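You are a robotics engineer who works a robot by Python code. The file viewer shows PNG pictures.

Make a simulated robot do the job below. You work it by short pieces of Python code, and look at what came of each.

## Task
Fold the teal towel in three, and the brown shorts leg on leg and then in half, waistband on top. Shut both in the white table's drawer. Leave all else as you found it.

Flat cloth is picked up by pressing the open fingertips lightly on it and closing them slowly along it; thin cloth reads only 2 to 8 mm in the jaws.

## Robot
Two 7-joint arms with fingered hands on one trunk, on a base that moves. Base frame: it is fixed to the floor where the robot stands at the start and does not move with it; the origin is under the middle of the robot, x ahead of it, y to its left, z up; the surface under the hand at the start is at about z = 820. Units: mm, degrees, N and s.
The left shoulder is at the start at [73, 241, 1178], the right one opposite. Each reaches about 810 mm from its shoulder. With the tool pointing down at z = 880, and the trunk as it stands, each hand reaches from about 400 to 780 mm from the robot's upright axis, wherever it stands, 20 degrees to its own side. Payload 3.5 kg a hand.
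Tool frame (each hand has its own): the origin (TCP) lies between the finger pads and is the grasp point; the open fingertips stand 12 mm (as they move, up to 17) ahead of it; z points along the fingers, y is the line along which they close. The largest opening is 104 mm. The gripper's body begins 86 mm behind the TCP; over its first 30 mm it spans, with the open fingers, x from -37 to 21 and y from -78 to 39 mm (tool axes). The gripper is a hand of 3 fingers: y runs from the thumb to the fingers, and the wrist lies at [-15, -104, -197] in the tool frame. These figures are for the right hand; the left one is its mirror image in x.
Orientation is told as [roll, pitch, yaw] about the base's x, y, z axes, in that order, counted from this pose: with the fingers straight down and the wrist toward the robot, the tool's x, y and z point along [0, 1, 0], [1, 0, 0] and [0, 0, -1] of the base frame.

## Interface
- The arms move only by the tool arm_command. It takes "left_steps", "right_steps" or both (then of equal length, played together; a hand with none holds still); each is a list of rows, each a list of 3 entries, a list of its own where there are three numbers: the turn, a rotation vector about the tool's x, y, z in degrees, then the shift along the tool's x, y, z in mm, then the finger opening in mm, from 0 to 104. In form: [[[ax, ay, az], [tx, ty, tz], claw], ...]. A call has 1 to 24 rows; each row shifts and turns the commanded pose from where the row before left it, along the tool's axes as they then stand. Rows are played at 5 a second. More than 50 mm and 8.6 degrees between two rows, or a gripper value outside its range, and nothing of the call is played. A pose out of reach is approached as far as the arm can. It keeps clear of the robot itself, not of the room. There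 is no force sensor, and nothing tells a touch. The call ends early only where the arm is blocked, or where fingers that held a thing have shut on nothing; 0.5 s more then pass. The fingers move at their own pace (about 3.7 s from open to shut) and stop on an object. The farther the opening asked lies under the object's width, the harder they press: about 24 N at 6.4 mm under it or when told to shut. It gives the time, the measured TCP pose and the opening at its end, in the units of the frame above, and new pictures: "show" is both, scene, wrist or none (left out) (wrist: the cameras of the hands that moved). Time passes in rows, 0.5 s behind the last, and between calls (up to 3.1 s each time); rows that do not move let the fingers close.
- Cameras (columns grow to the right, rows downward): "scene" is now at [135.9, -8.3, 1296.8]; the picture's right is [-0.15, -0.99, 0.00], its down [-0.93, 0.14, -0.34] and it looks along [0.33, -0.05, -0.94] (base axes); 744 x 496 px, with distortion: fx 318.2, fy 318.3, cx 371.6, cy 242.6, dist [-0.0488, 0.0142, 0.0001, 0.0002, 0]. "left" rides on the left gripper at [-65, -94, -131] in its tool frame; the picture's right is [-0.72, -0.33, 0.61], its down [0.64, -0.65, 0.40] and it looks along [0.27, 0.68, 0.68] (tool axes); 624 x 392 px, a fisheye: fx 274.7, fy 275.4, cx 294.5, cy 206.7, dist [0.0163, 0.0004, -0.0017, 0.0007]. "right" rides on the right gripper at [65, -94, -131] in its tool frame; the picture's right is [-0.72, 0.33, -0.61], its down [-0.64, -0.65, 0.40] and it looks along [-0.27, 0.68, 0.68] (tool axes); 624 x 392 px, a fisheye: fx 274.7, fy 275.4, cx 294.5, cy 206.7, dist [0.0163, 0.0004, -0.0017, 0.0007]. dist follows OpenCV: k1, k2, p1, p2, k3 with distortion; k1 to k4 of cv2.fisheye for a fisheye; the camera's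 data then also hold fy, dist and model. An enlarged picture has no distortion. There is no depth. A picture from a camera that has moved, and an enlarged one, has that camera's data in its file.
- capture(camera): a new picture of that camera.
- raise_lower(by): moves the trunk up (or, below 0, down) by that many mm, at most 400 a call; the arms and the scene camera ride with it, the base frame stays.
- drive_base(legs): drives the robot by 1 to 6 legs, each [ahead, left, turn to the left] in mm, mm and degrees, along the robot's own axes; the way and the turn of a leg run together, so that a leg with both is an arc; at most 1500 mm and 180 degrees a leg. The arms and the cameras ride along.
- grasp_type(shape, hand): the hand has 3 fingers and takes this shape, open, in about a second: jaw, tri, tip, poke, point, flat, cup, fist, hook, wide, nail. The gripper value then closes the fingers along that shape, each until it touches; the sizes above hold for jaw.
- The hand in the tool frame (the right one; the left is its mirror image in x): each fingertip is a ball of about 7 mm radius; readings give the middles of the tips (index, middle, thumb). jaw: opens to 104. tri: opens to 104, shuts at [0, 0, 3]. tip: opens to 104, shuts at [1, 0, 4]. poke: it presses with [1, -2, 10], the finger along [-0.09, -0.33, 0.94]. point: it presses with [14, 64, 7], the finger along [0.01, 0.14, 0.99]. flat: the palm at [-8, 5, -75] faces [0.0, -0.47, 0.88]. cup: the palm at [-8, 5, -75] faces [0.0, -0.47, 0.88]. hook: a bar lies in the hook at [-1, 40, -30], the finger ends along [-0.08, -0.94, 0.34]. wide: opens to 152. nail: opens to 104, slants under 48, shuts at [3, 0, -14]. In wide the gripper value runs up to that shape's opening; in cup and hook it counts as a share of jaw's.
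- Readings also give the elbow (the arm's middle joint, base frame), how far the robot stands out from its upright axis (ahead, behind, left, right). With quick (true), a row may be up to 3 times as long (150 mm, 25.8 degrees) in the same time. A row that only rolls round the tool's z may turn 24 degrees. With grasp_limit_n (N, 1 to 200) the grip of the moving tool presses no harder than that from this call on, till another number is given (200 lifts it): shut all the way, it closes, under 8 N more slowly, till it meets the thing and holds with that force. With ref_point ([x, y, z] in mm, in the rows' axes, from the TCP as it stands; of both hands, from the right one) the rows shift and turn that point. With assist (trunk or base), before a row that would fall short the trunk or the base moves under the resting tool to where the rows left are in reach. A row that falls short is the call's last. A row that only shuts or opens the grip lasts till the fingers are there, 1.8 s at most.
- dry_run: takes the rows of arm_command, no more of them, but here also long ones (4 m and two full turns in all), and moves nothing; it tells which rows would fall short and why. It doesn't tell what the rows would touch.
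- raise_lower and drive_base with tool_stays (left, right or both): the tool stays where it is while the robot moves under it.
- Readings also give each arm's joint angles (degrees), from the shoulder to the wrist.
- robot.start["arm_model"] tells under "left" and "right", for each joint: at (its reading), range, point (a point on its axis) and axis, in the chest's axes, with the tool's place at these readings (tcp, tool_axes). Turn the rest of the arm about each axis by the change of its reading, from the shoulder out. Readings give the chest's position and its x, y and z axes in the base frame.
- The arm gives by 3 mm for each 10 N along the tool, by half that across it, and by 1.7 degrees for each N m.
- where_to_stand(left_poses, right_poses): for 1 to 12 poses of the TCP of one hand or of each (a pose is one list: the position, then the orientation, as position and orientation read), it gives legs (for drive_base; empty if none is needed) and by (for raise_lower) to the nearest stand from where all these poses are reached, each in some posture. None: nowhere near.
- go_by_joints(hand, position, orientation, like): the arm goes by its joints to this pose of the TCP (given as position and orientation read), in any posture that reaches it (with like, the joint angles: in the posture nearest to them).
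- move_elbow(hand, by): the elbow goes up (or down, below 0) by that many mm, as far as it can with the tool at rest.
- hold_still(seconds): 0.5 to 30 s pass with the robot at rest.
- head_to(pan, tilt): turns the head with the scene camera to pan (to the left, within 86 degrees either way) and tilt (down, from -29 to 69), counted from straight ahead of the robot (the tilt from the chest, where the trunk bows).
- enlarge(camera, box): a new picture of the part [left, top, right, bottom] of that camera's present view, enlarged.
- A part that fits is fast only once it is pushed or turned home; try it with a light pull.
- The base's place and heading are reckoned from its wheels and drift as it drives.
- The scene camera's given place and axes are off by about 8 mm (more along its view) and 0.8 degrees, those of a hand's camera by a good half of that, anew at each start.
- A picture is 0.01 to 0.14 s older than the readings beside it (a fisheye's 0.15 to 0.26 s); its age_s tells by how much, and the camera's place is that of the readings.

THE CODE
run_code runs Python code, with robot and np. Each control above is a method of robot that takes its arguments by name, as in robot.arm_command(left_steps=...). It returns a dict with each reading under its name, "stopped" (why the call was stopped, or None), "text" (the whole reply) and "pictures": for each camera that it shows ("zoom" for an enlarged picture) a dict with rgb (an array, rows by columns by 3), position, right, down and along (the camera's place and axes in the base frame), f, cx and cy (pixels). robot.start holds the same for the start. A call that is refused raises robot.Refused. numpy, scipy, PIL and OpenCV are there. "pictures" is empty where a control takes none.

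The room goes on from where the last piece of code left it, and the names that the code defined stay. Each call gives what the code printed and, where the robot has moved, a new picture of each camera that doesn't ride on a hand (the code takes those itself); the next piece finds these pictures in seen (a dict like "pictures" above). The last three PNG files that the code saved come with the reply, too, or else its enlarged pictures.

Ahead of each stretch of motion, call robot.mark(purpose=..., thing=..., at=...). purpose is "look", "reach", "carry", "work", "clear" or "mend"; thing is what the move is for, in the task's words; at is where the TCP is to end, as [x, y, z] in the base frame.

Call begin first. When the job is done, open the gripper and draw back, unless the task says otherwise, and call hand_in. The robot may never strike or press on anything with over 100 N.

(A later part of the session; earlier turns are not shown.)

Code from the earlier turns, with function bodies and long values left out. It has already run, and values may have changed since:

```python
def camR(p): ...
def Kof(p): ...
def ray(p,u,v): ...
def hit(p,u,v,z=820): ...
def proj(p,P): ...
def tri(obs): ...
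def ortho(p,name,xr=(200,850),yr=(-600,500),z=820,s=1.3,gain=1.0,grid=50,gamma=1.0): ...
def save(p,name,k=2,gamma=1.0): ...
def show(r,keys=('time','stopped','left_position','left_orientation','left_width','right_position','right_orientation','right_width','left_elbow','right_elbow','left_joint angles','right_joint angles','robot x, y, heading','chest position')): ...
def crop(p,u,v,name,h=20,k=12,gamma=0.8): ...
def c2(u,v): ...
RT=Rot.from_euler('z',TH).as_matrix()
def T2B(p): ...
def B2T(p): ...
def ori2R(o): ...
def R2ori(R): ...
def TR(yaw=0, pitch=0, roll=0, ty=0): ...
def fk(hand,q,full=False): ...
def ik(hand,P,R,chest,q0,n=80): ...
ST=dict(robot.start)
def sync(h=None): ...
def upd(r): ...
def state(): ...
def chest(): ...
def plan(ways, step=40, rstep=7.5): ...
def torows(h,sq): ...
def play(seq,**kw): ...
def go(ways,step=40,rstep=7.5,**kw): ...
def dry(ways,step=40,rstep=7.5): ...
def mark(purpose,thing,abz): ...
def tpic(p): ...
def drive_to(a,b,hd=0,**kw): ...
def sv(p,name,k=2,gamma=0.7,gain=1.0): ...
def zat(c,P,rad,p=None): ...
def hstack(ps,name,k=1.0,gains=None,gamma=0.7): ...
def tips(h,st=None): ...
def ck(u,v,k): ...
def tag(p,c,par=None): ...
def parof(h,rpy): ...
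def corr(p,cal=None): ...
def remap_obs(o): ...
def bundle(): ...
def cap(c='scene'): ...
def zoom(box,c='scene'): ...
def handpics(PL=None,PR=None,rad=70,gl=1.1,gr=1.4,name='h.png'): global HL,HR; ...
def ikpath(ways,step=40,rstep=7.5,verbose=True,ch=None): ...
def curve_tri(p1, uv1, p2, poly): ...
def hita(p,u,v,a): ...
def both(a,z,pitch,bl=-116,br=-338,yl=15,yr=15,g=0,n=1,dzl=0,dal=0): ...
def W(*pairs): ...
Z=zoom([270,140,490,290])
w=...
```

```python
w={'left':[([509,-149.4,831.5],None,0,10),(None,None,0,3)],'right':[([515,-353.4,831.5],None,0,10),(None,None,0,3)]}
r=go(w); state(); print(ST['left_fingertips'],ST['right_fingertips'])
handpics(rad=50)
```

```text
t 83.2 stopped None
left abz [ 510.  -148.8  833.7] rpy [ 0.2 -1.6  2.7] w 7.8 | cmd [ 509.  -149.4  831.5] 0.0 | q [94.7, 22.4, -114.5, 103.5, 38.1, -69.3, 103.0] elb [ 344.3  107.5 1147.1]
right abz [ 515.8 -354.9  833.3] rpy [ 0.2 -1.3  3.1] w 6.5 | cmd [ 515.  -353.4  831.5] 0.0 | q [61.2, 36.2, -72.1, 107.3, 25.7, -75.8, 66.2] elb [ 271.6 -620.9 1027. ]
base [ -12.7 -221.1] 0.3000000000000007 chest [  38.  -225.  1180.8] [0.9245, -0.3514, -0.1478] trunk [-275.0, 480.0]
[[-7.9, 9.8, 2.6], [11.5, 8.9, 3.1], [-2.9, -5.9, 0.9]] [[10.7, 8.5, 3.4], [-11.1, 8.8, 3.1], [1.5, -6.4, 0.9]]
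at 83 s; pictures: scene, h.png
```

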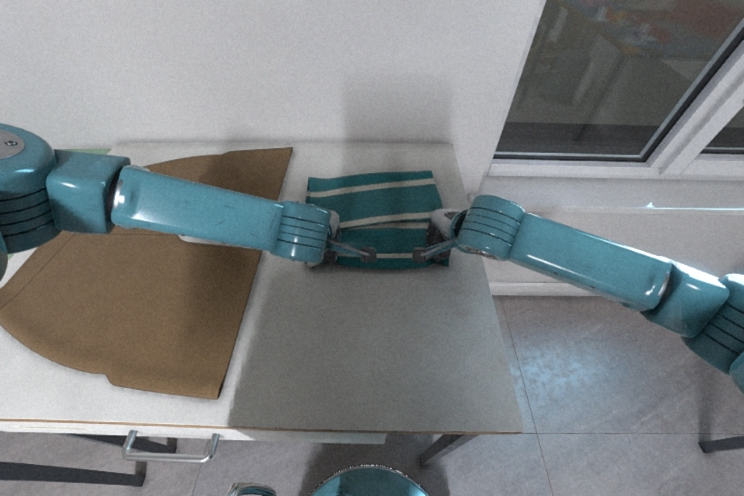

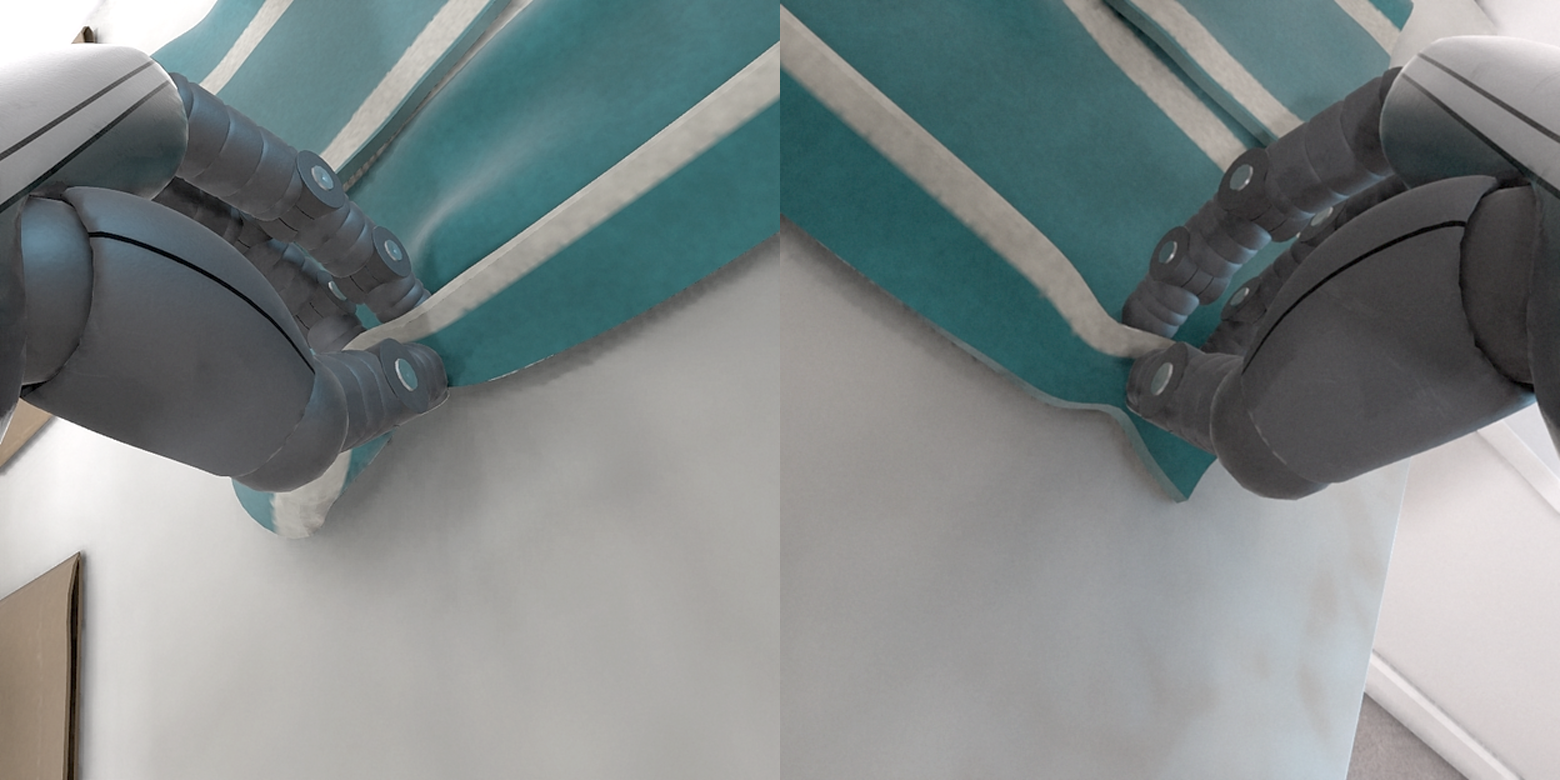

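```python
mark('work','teal towel',[620,-349,925])
w={'left':[([514,-149,852],None,0,2),([535,-148,885],None,0,2),([570,-146,910],None,0,2),([600,-145,915],None,0,2)],
   'right':[([520,-353,853],None,0,2),([545,-352,891],None,0,2),([585,-350,922],None,0,2),([620,-349,927],None,0,2)]}
r=go(w); state(); print(ST['left_fingertips'],ST['right_fingertips'])
Z=zoom([270,130,490,280]); sv(Z,'z.png',gain=1.2)
handpics([600,-130,870],[620,-340,870],rad=110)
```

```text
t 85.3 stopped None
left abz [ 601.5 -145.   915.6] rpy [ 0.3 -1.4  2.7] w 4.1 | cmd [ 600. -145.  915.] 0.0 | q [102.3, 19.8, -108.4, 85.6, 55.0, -63.0, 82.5] elb [ 350.1   92.6 1188. ]
right abz [ 621.1 -349.8  926.9] rpy [ 0.2 -1.   3.2] w 6.1 | cmd [ 620. -349.  927.] 0.0 | q [76.3, 26.2, -66.5, 84.6, 39.8, -75.4, 50.5] elb [ 325.1 -573.6 1082. ]
base [ -12.7 -221.1] 0.3000000000000007 chest [  38.6 -225.1 1180.9] [0.9244, -0.3513, -0.1484] trunk [-275.0, 480.0]
[[-13.7, 7.4, 2.7], [10.6, 6.5, 2.8], [-6.2, -6.2, 0.7]] [[10.7, 8.5, 3.4], [-9.7, 9.3, 2.4], [2.4, -5.2, 1.2]]
at 86 s; pictures: scene, z.png, h.png
```

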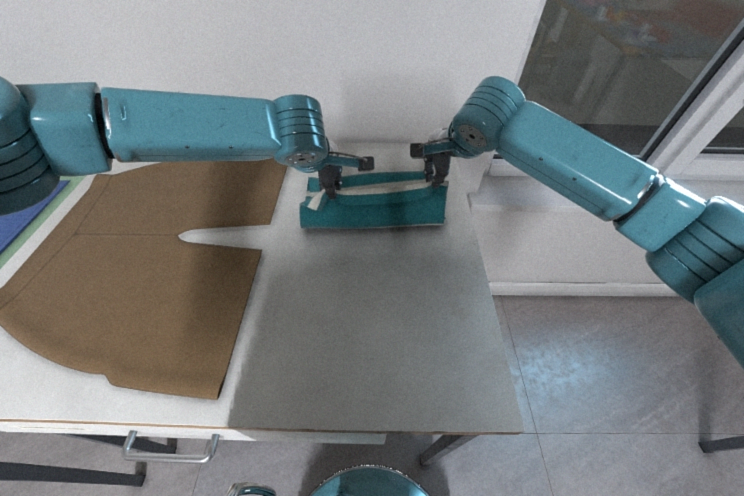

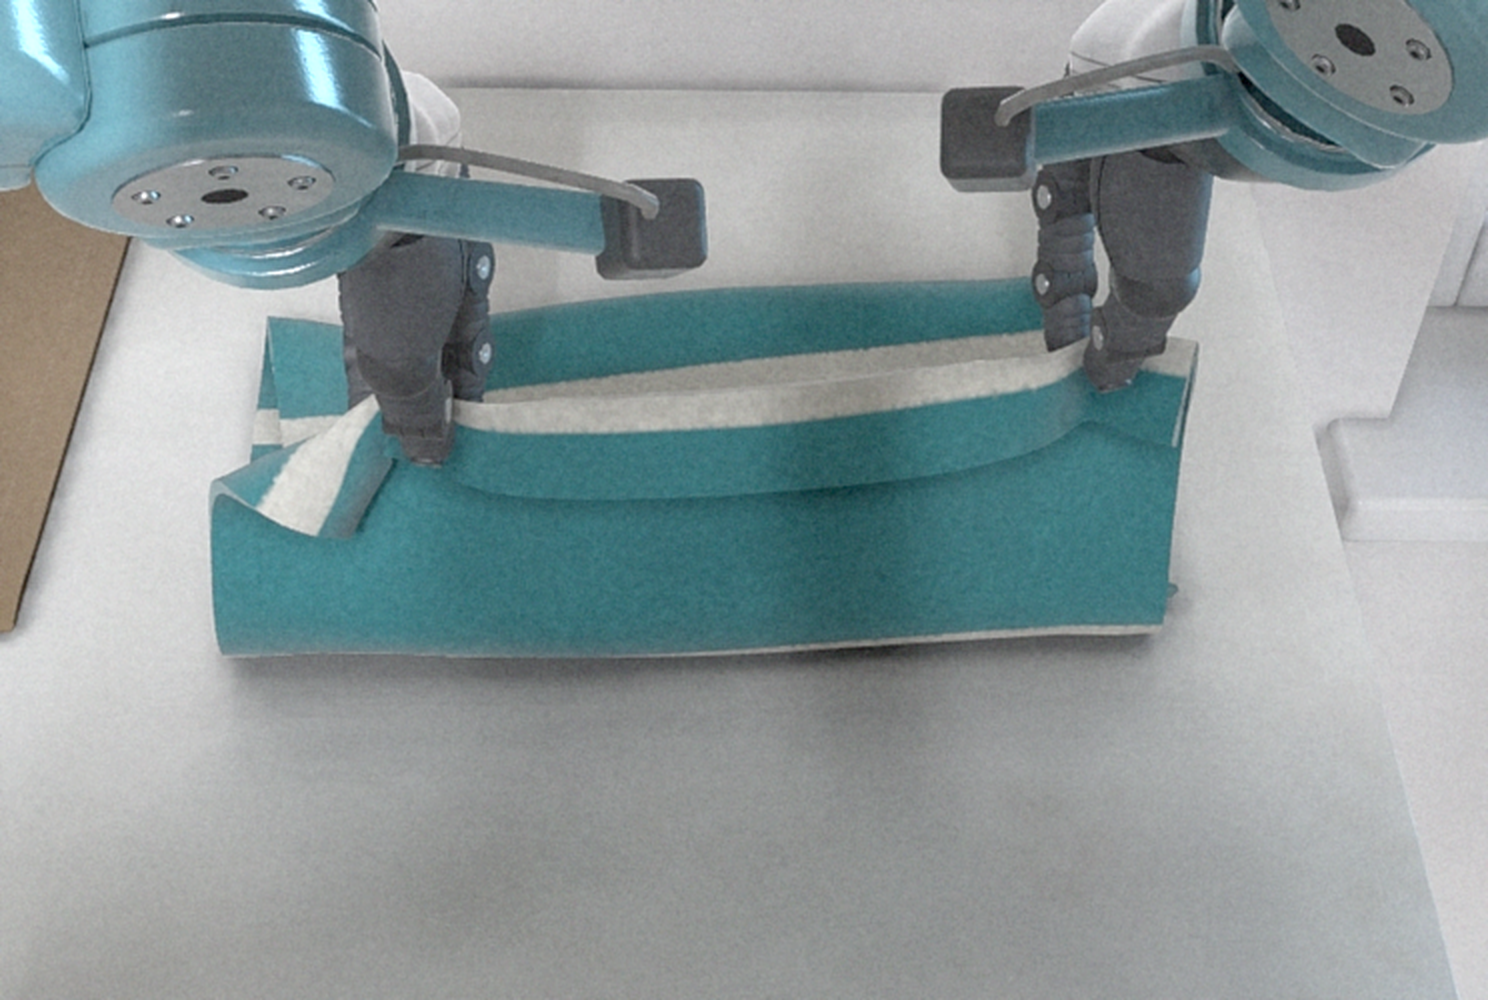

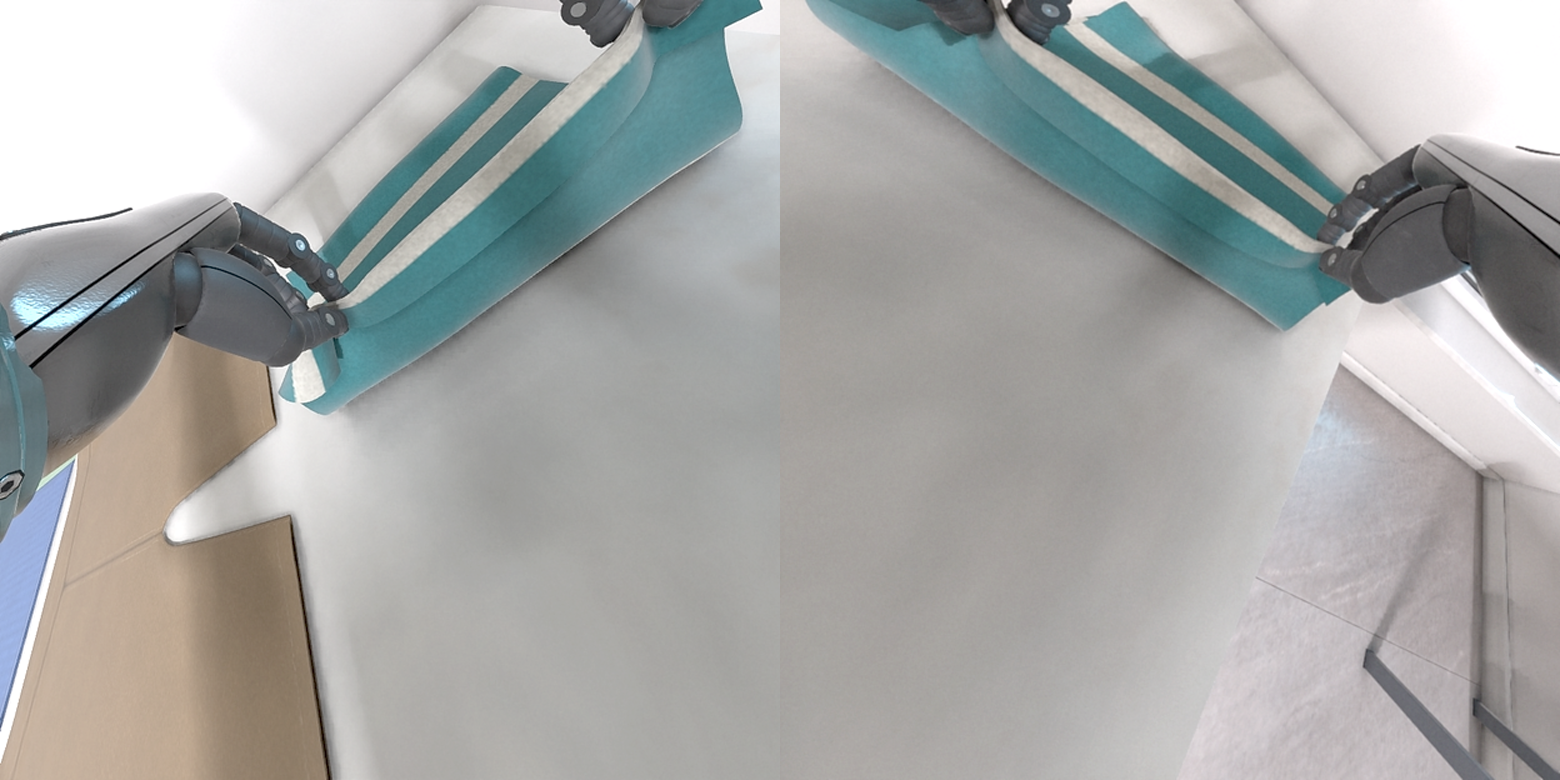

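```python
mark('work','teal towel',[706,-346,850])
w={'left':[([638,-143,902],TR(3,2),0,2),([664,-142,875],TR(3,4),0,2),([676,-141,851],TR(3,5),0,2)],
   'right':[([662,-348,912],TR(3,2),0,2),([692,-346.5,880],TR(3,4),0,2),([707,-345.5,851],TR(3,5),0,2)]}
ikpath(w); dry(w)
r=go(w); state(); print(ST['left_fingertips'],ST['right_fingertips'])
Z=zoom([270,130,490,280]); sv(Z,'z.png',gain=1.2); ortho(Z,'o.png',xr=(540,860),yr=(-440,-20),z=832,s=2.6,gamma=0.75,gain=1.2,grid=20)
handpics([680,-130,840],[700,-340,840],rad=90)
```

```text
left worst 0.1 q [  90.8    3.7 -105.1   40.9   71.   -51.4   52.2] elbow [ 356.7    8.5 1129.9]
right worst 0.5 q [ 83.9  -4.9 -63.6  11.3  51.7 -49.7  16.1] elbow [ 350.9 -413.4 1114.9]
6 rows: every row is in reach
left fingertips at the last pose, as now bent (base frame): [[584.0, -389.0, 847.0], [590.0, -364.0, 848.0], [573.0, -377.0, 850.0]]
right fingertips at the last pose, as now bent (base frame): [[547.0, -569.0, 846.0], [542.0, -589.0, 846.0], [532.0, -574.0, 849.0]]
t 88.1 stopped None
left abz [ 677.2 -141.1  851.8] rpy [0.1 4.7 2.9] w 0.7 | cmd [ 676. -141.  851.] 0.0 | q [90.8, 3.9, -104.6, 41.1, 70.2, -51.5, 52.3] elb [ 356.3    9.3 1129. ]
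right abz [ 706.1 -346.6  850.2] rpy [-0.1  5.2  3.3] w 5.8 | cmd [ 707.  -345.5  851. ] 0.0 | q [84.0, -5.2, -61.8, 10.5, 50.5, -49.8, 15.0] elb [ 351.2 -412.6 1115. ]
base [ -12.8 -221.2] 0.3000000000000007 chest [  38.9 -225.5 1180.1] [0.9243, -0.3513, -0.149] trunk [-275.0, 480.0]
[[-13.6, 7.2, 3.9], [10.9, 5.4, 2.3], [-5.3, -7.1, 1.4]] [[10.7, 8.5, 3.4], [-9.7, 9.3, 2.4], [2.4, -5.2, 1.2]]
at 88 s; pictures: scene, z.png, o.png, h.png
```

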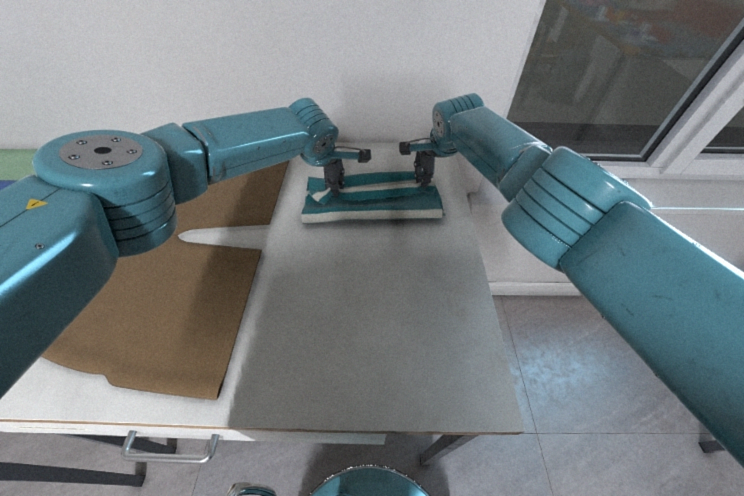

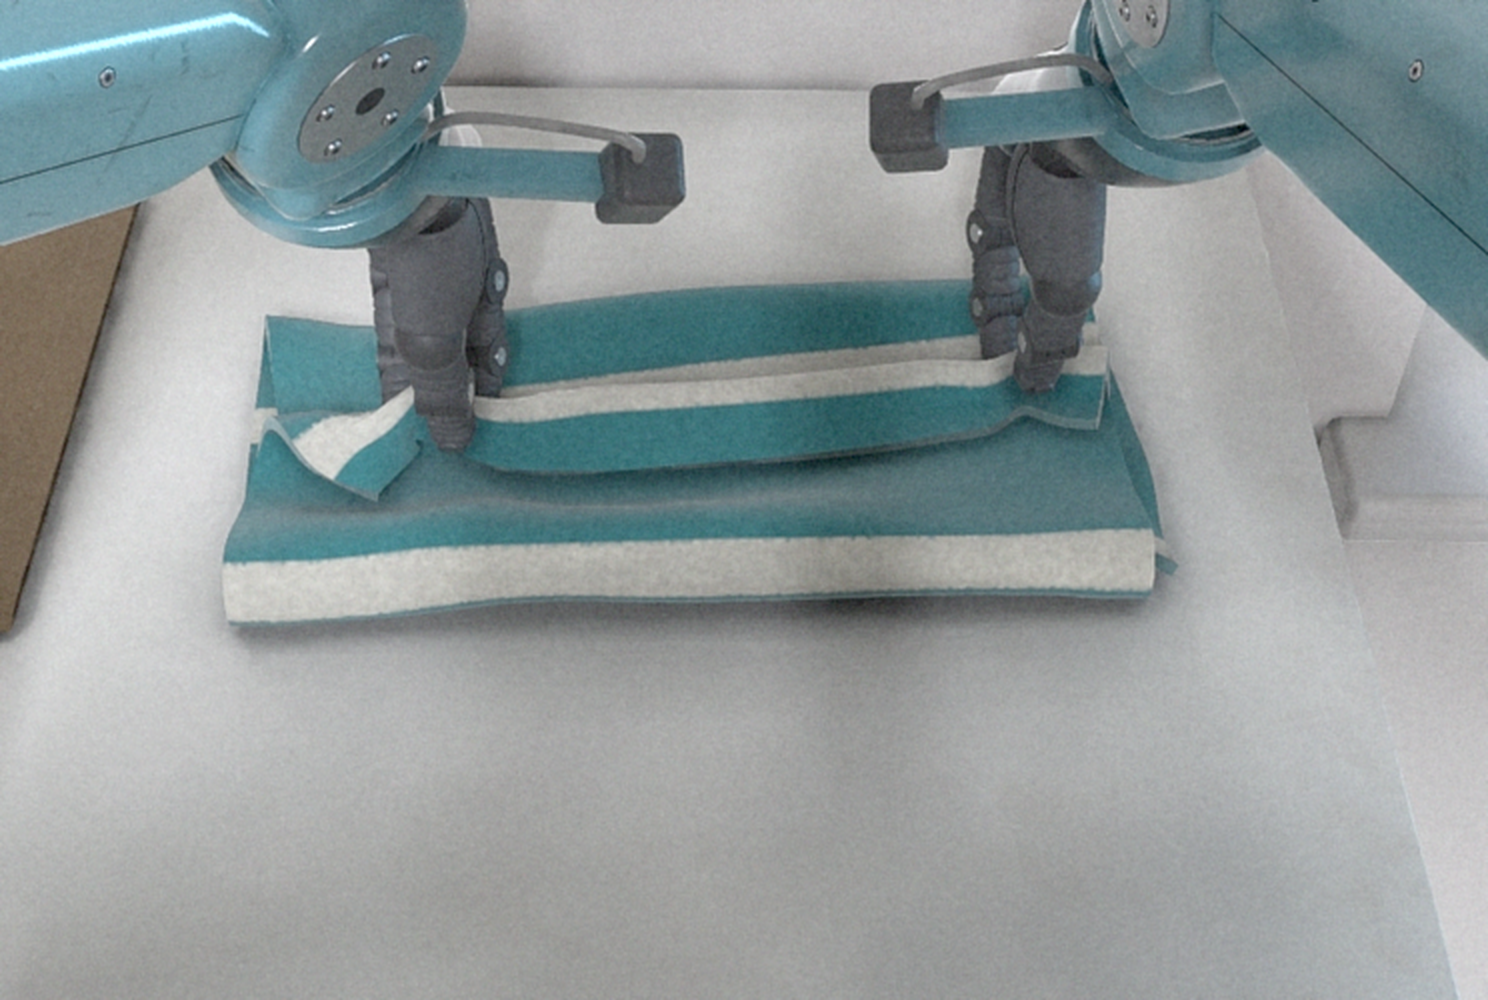

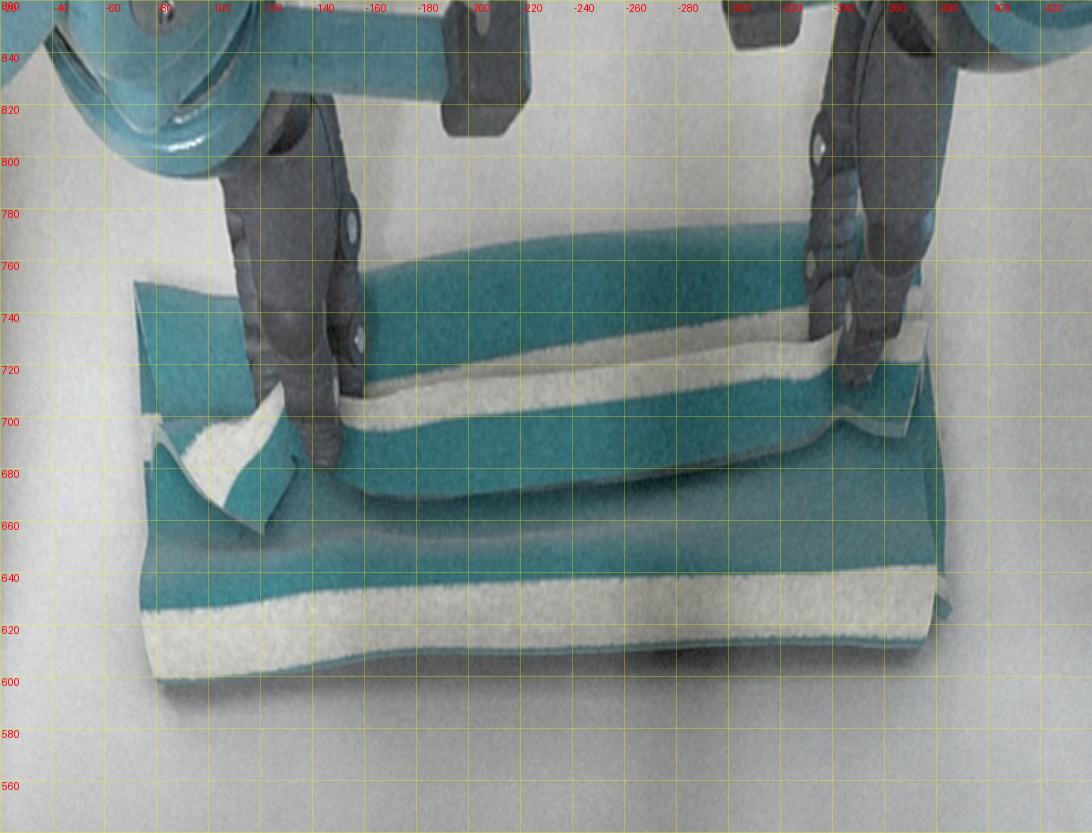

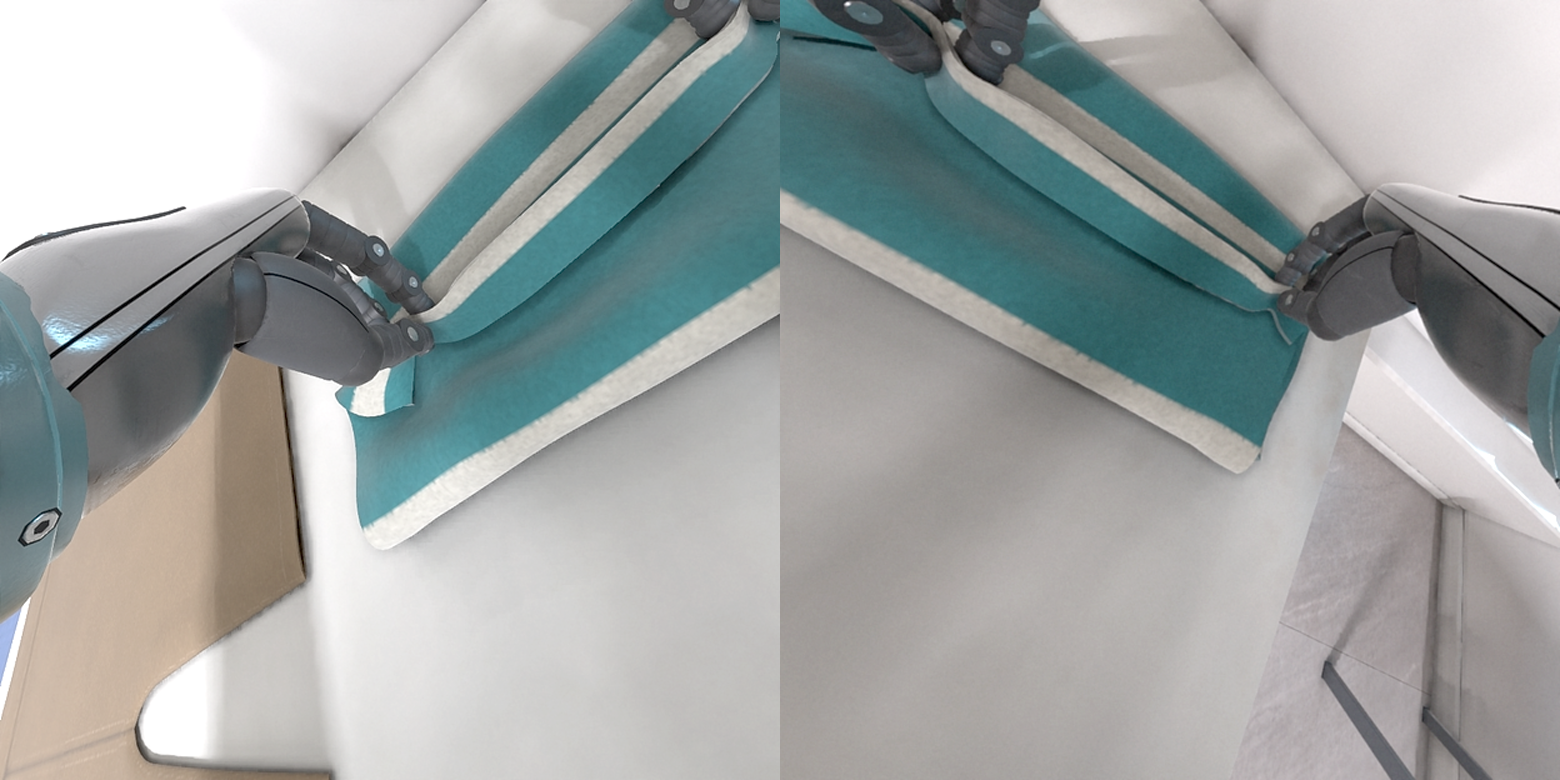

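```python
mark('clear','teal towel',[620,-400,950])
w={'left':[([674,-141,856],None,36,4),([668,-138,895],TR(2,0),46,2),([620,-60,950],TR(0,-5),46,3)],
   'right':[([704,-345.5,856],None,36,4),([696,-348,895],TR(2,0),46,2),([620,-400,950],TR(0,-5),46,3)]}
r=go(w); state()
Z=zoom([270,130,490,280]); sv(Z,'z.png',gain=1.2); ortho(Z,'o.png',xr=(540,860),yr=(-440,-20),z=832,s=2.6,gamma=0.75,gain=1.2,grid=20)
handpics([680,-150,840],[700,-320,840],rad=130)
```

```text
t 91.0 stopped None
left abz [621.2 -60.1 950.4] rpy [-0.  -5.   0.2] w 45.6 | cmd [620. -60. 950.] 46.0 | q [107.6, 33.2, -110.7, 90.9, 55.6, -55.4, 74.1] elb [ 322.4  159.1 1210. ]
right abz [ 621.1 -400.   949.7] rpy [-0.  -4.9  0. ] w 43.2 | cmd [ 620. -400.  950.] 46.0 | q [79.3, 35.3, -69.5, 91.7, 40.9, -73.6, 54.8] elb [ 309.7 -617.  1101. ]
base [ -12.7 -221.1] 0.3000000000000007 chest [  38.7 -225.1 1180.6] [0.9244, -0.3513, -0.1486] trunk [-275.0, 480.0]
at 91 s; pictures: scene, z.png, o.png, h.png
```

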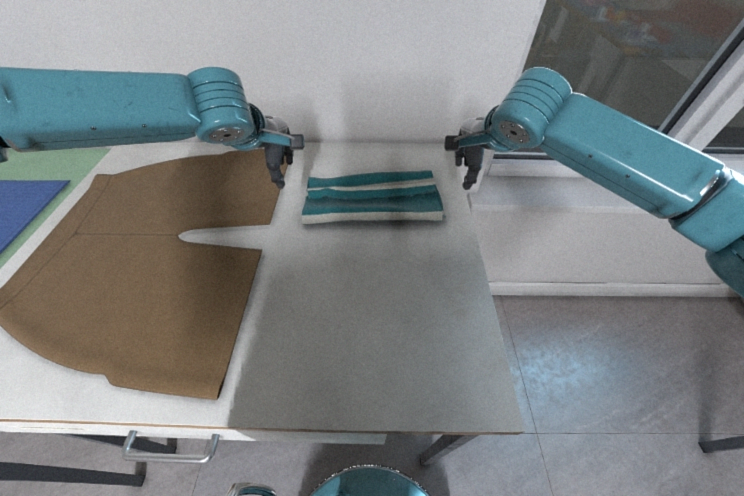

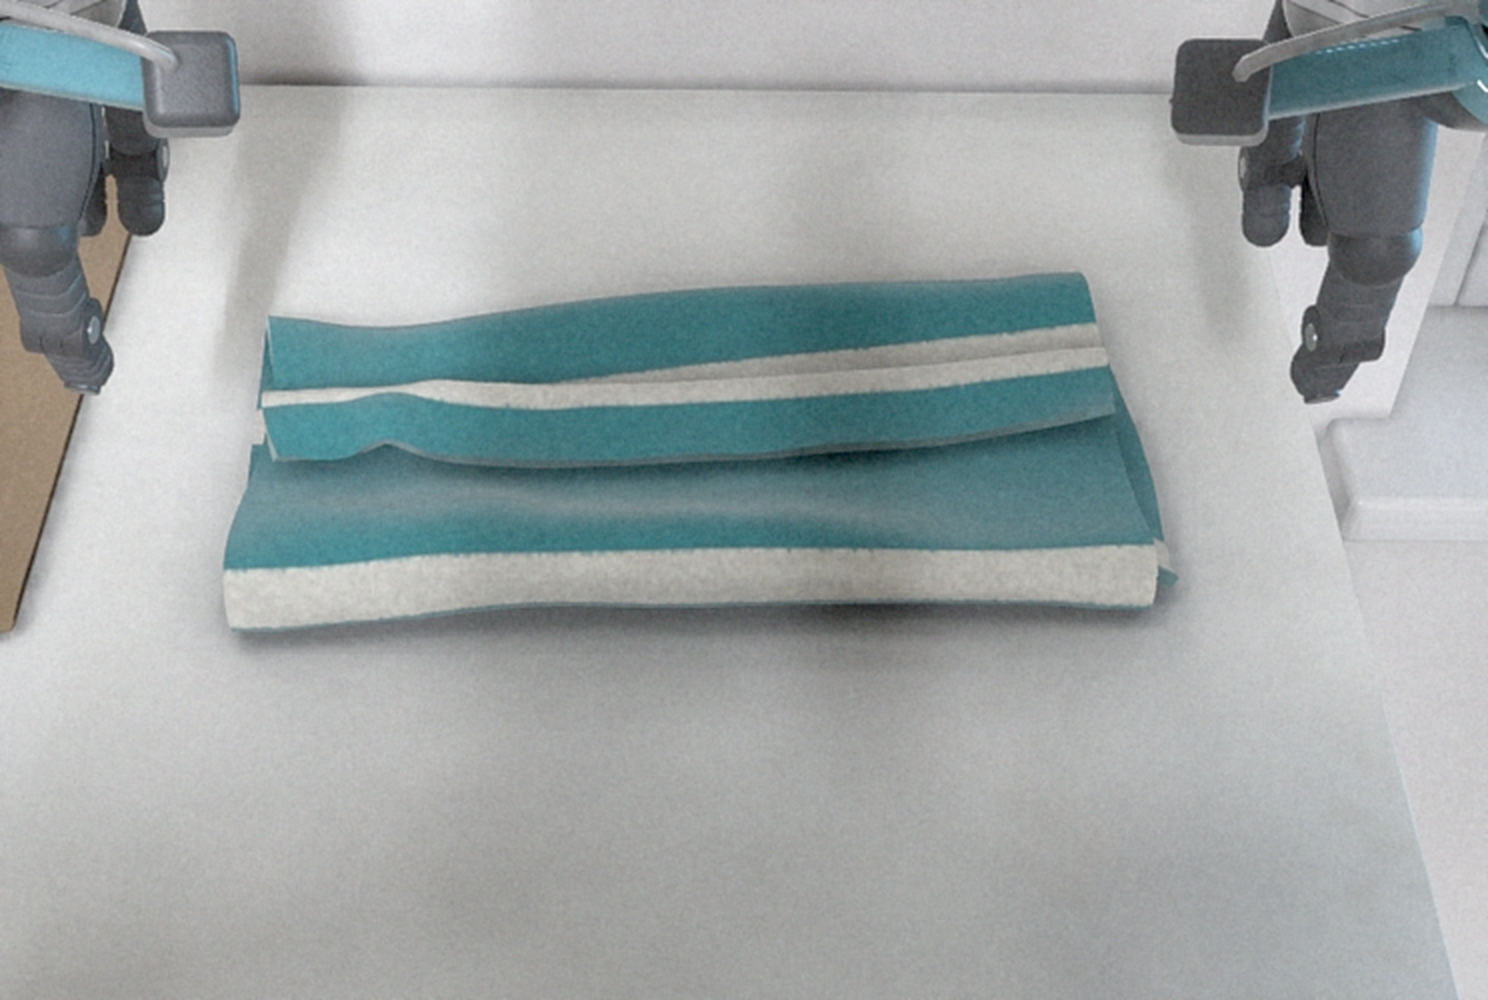

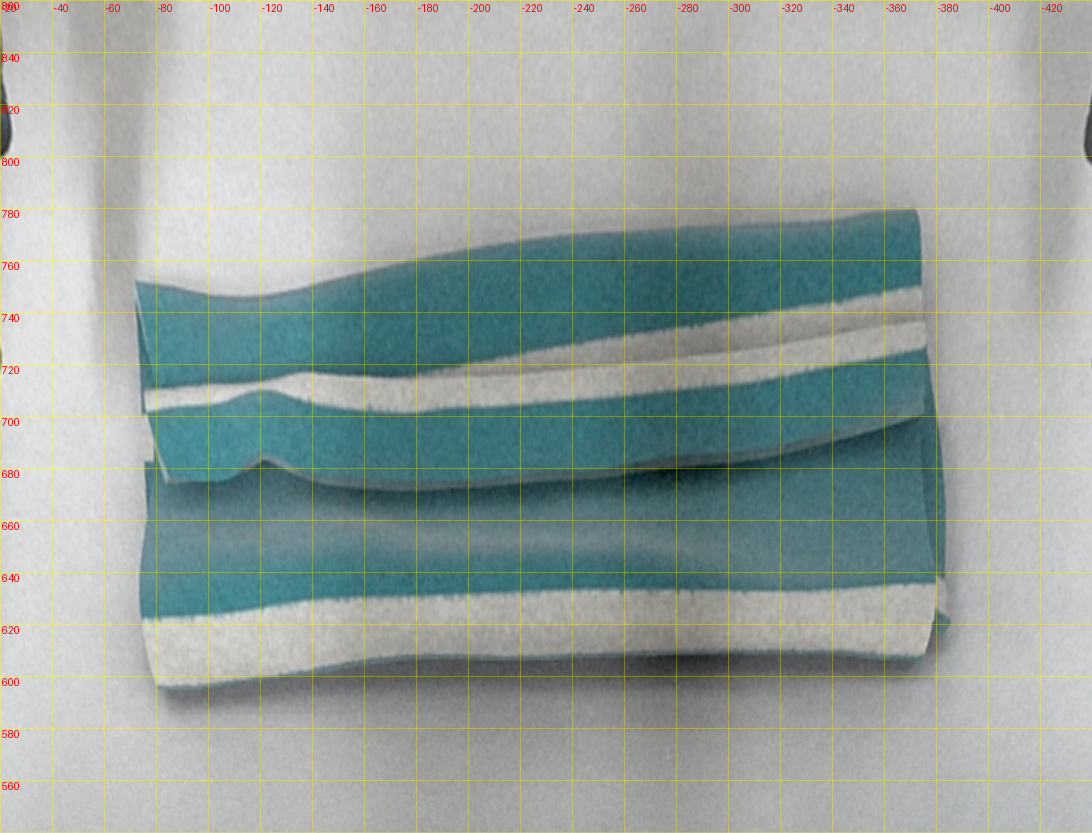

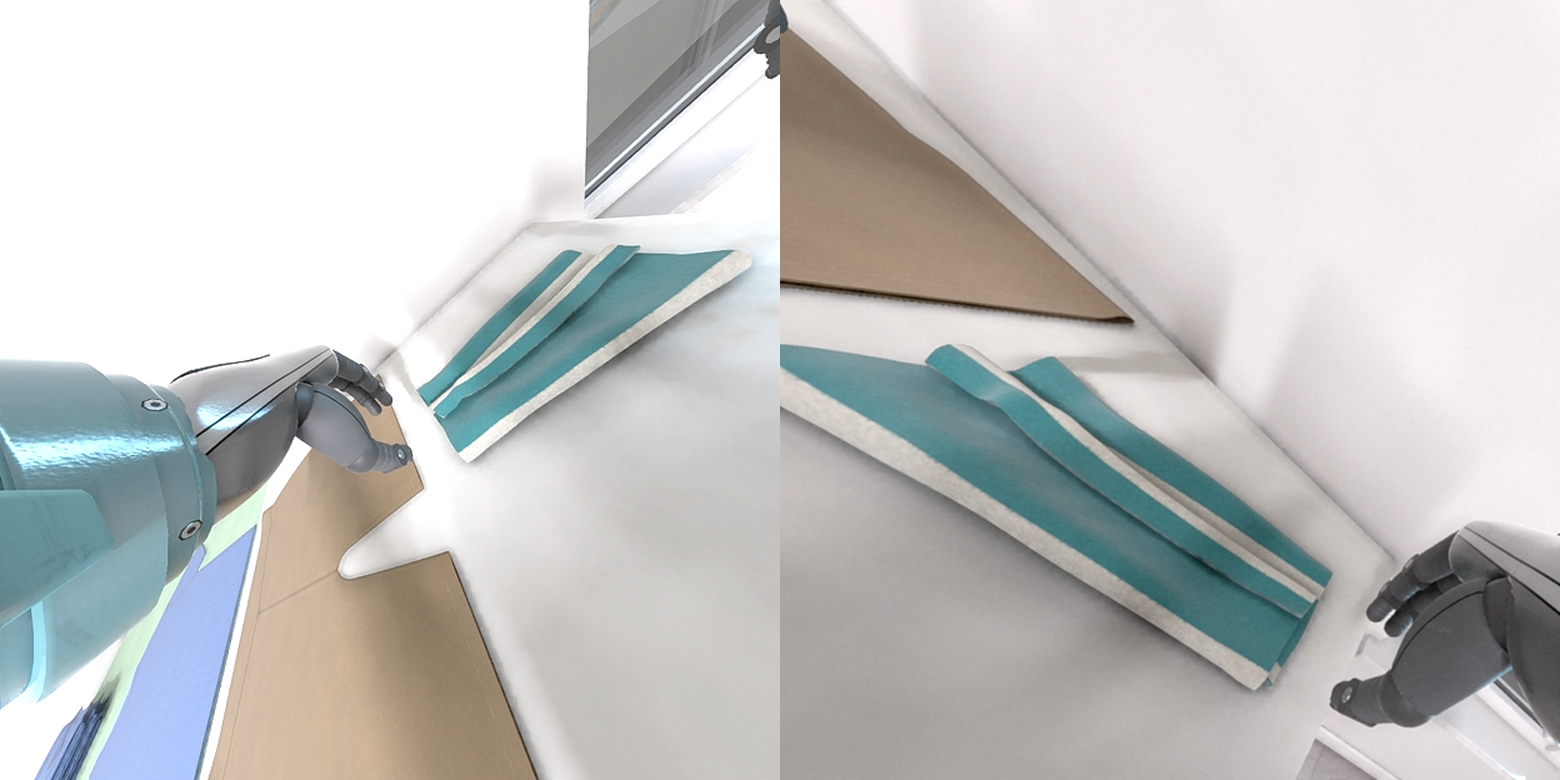

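```python
A=zat('left',[690,-110,840],60); B=zat('right',[700,-330,840],65); hstack([A,B],'h.png',k=1.5,gains=[1.1,1.4])
print(tri([(Z,*c2(274,458)),(HL,*ck(445,415,1.25)),(HR,*ck(925-780,362,1.25))]))
print(tri([(Z,*c2(1113,410)),(HL,*ck(638,247,1.25)),(HR,*ck(1305-780,612,1.25))]))
Z3=zoom([290,165,455,230]); sv(Z3,'z.png',gain=1.2)
```

```text
(array([658.6, -90.2, 848.4]), array([1.7, 2.4, 1.2]))
(array([ 688.8, -369.5,  846.3]), array([2.2, 1.5, 3.6]))
at 91 s; pictures: h.png, z.png
```

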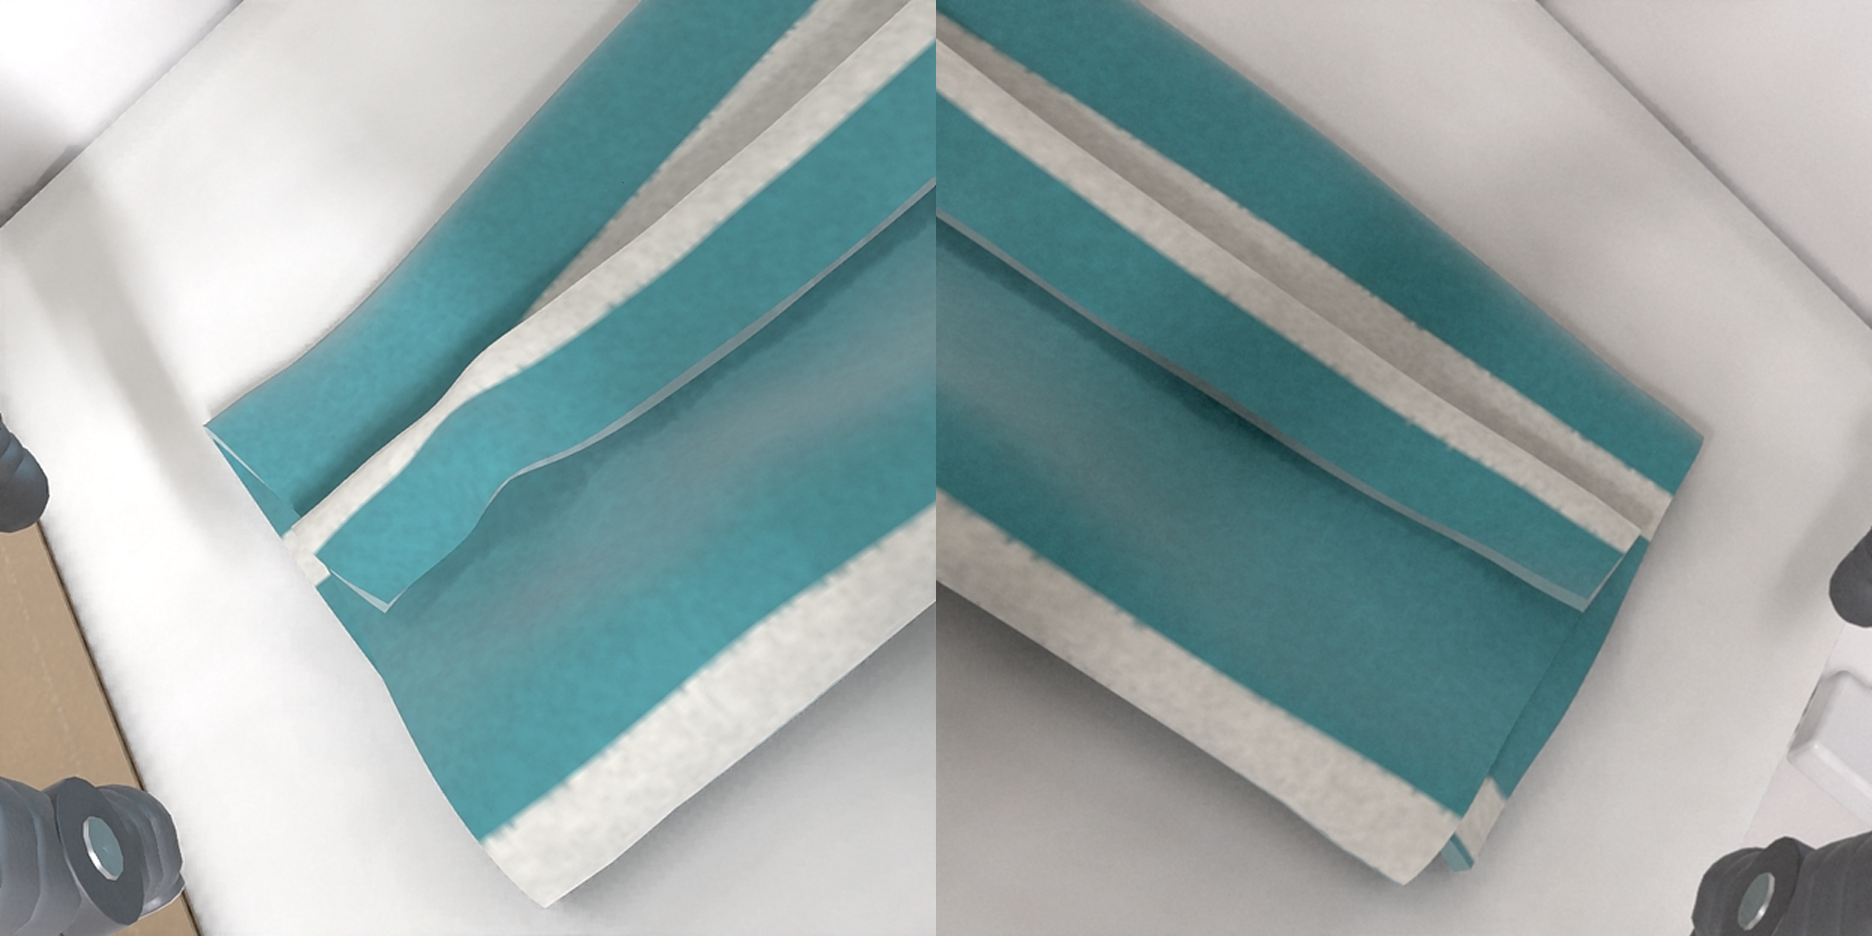

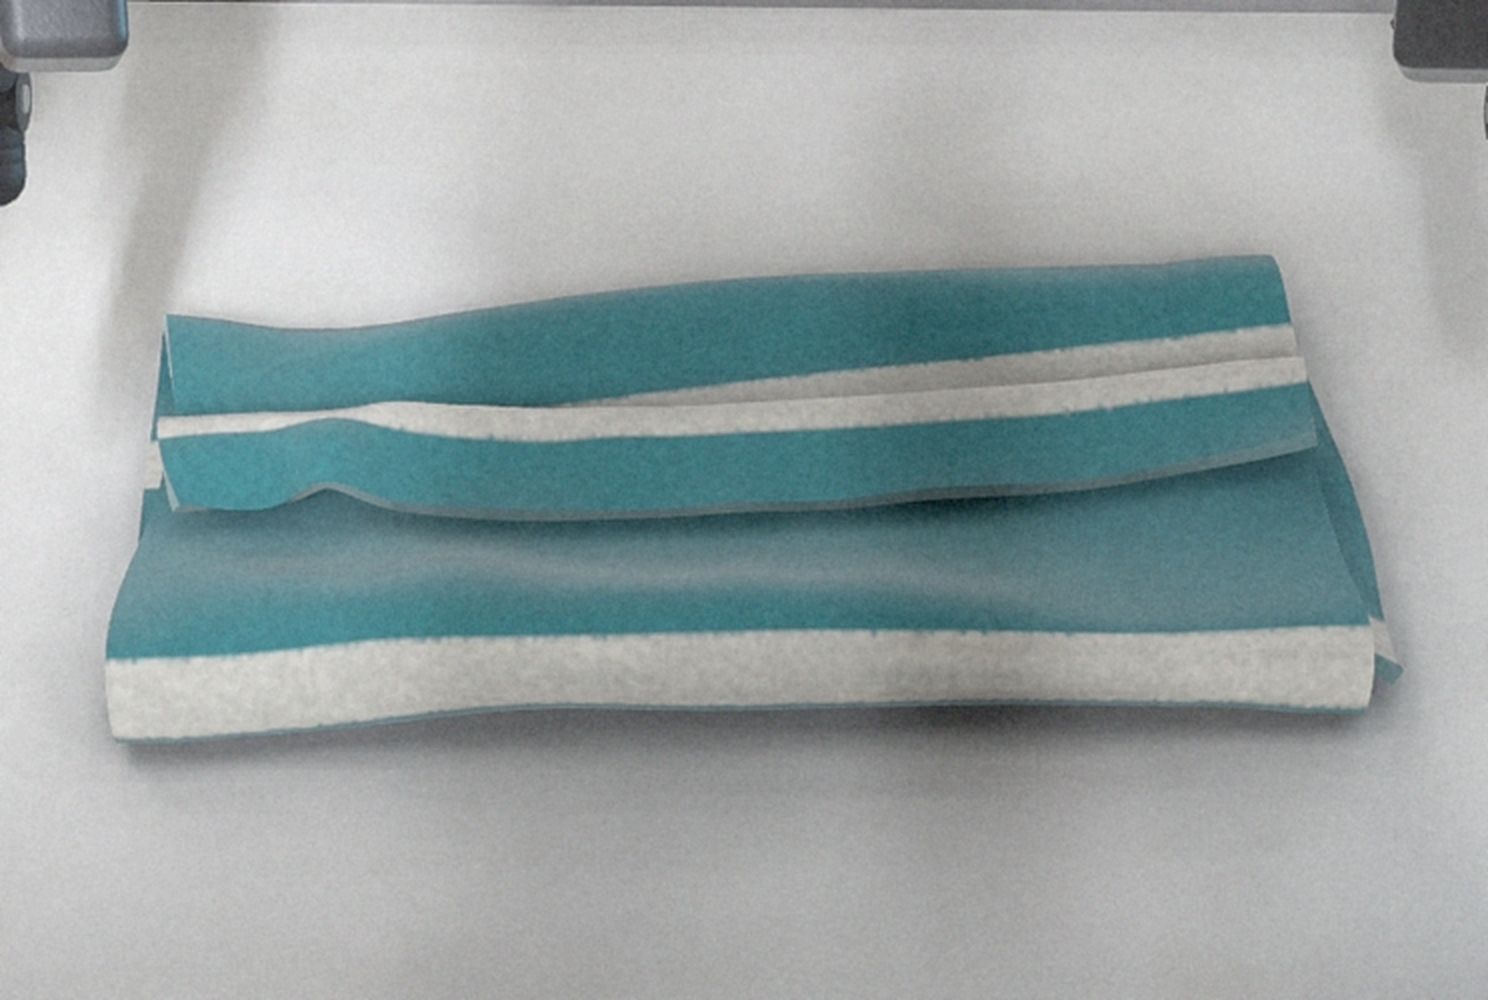

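```python
def thumb(P,R,g): return np.array(P,float)-(RT.T@R)@np.array([0,-(g/2+7.5),2.5])
RL=TR(-15,-35); RR=TR(15,-35)
path=[(636,875,4),(643,843,3),(664,842,2),(677,850,1),(693,857,1),(712,852,2),(728,843,2),(730,885,2)]
w={'left':[(thumb([a,-150,z],RL,46),RL,46,n) for a,z,n in path],'right':[(thumb([a+12,-310,z],RR,46),RR,46,n) for a,z,n in path]}
ikpath(w); dry(w)
mark('mend','teal towel',w['right'][-2][0])
w1={h:w[h][:3] for h in w}; w2={h:w[h][3:] for h in w}
r=go(w1); state(); print(tips('left'),tips('right'))
handpics([680,-150,845],[690,-310,845],rad=60)
```

```text
left worst 0.3 q [  87.6   12.7 -108.    52.6   -2.5  -24.5  105.3] elbow [ 350.7   56.1 1111.7]
right worst 0.1 q [ 75.   12.6 -76.8  47.9   3.4 -20.9  69.2] elbow [ 337.5 -503.3 1063.8]
18 rows: every row is in reach
left fingertips at the last pose, as now bent (base frame): [[666.0, -436.0, 919.0], [676.0, -422.0, 919.0], [629.0, -402.0, 885.0]]
right fingertips at the last pose, as now bent (base frame): [[632.0, -556.0, 918.0], [630.0, -573.0, 918.0], [581.0, -557.0, 884.0]]
t 93.5 stopped None
left abz [ 687.1 -156.   862.3] rpy [  0.  -35.1 -14.9] w 45.9 | cmd [ 686.7 -156.1  861.5] 46.0 | q [81.3, 21.3, -105.0, 72.6, -12.2, -38.3, 107.5] elb [ 333.3  100.1 1084. ]
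right abz [ 698.3 -303.9  861.6] rpy [ -0.2 -35.1  15.2] w 43.5 | cmd [ 698.7 -303.9  861.5] 46.0 | q [62.3, 21.0, -70.4, 69.9, -10.3, -31.4, 73.6] elb [ 300.3 -547.8 1013. ]
base [ -12.7 -221.1] 0.3000000000000007 chest [  38.6 -225.2 1180.4] [0.9244, -0.3513, -0.1485] trunk [-275.0, 480.0]
[[ 712.5 -168.4  876.9]
 [ 715.6 -152.2  876.5]
 [ 664.1 -150.3  841.8]] [[ 722.2 -290.9  875.3]
 [ 727.2 -307.9  875.5]
 [ 675.1 -310.7  841.7]]
at 94 s; pictures: scene, h.png
```

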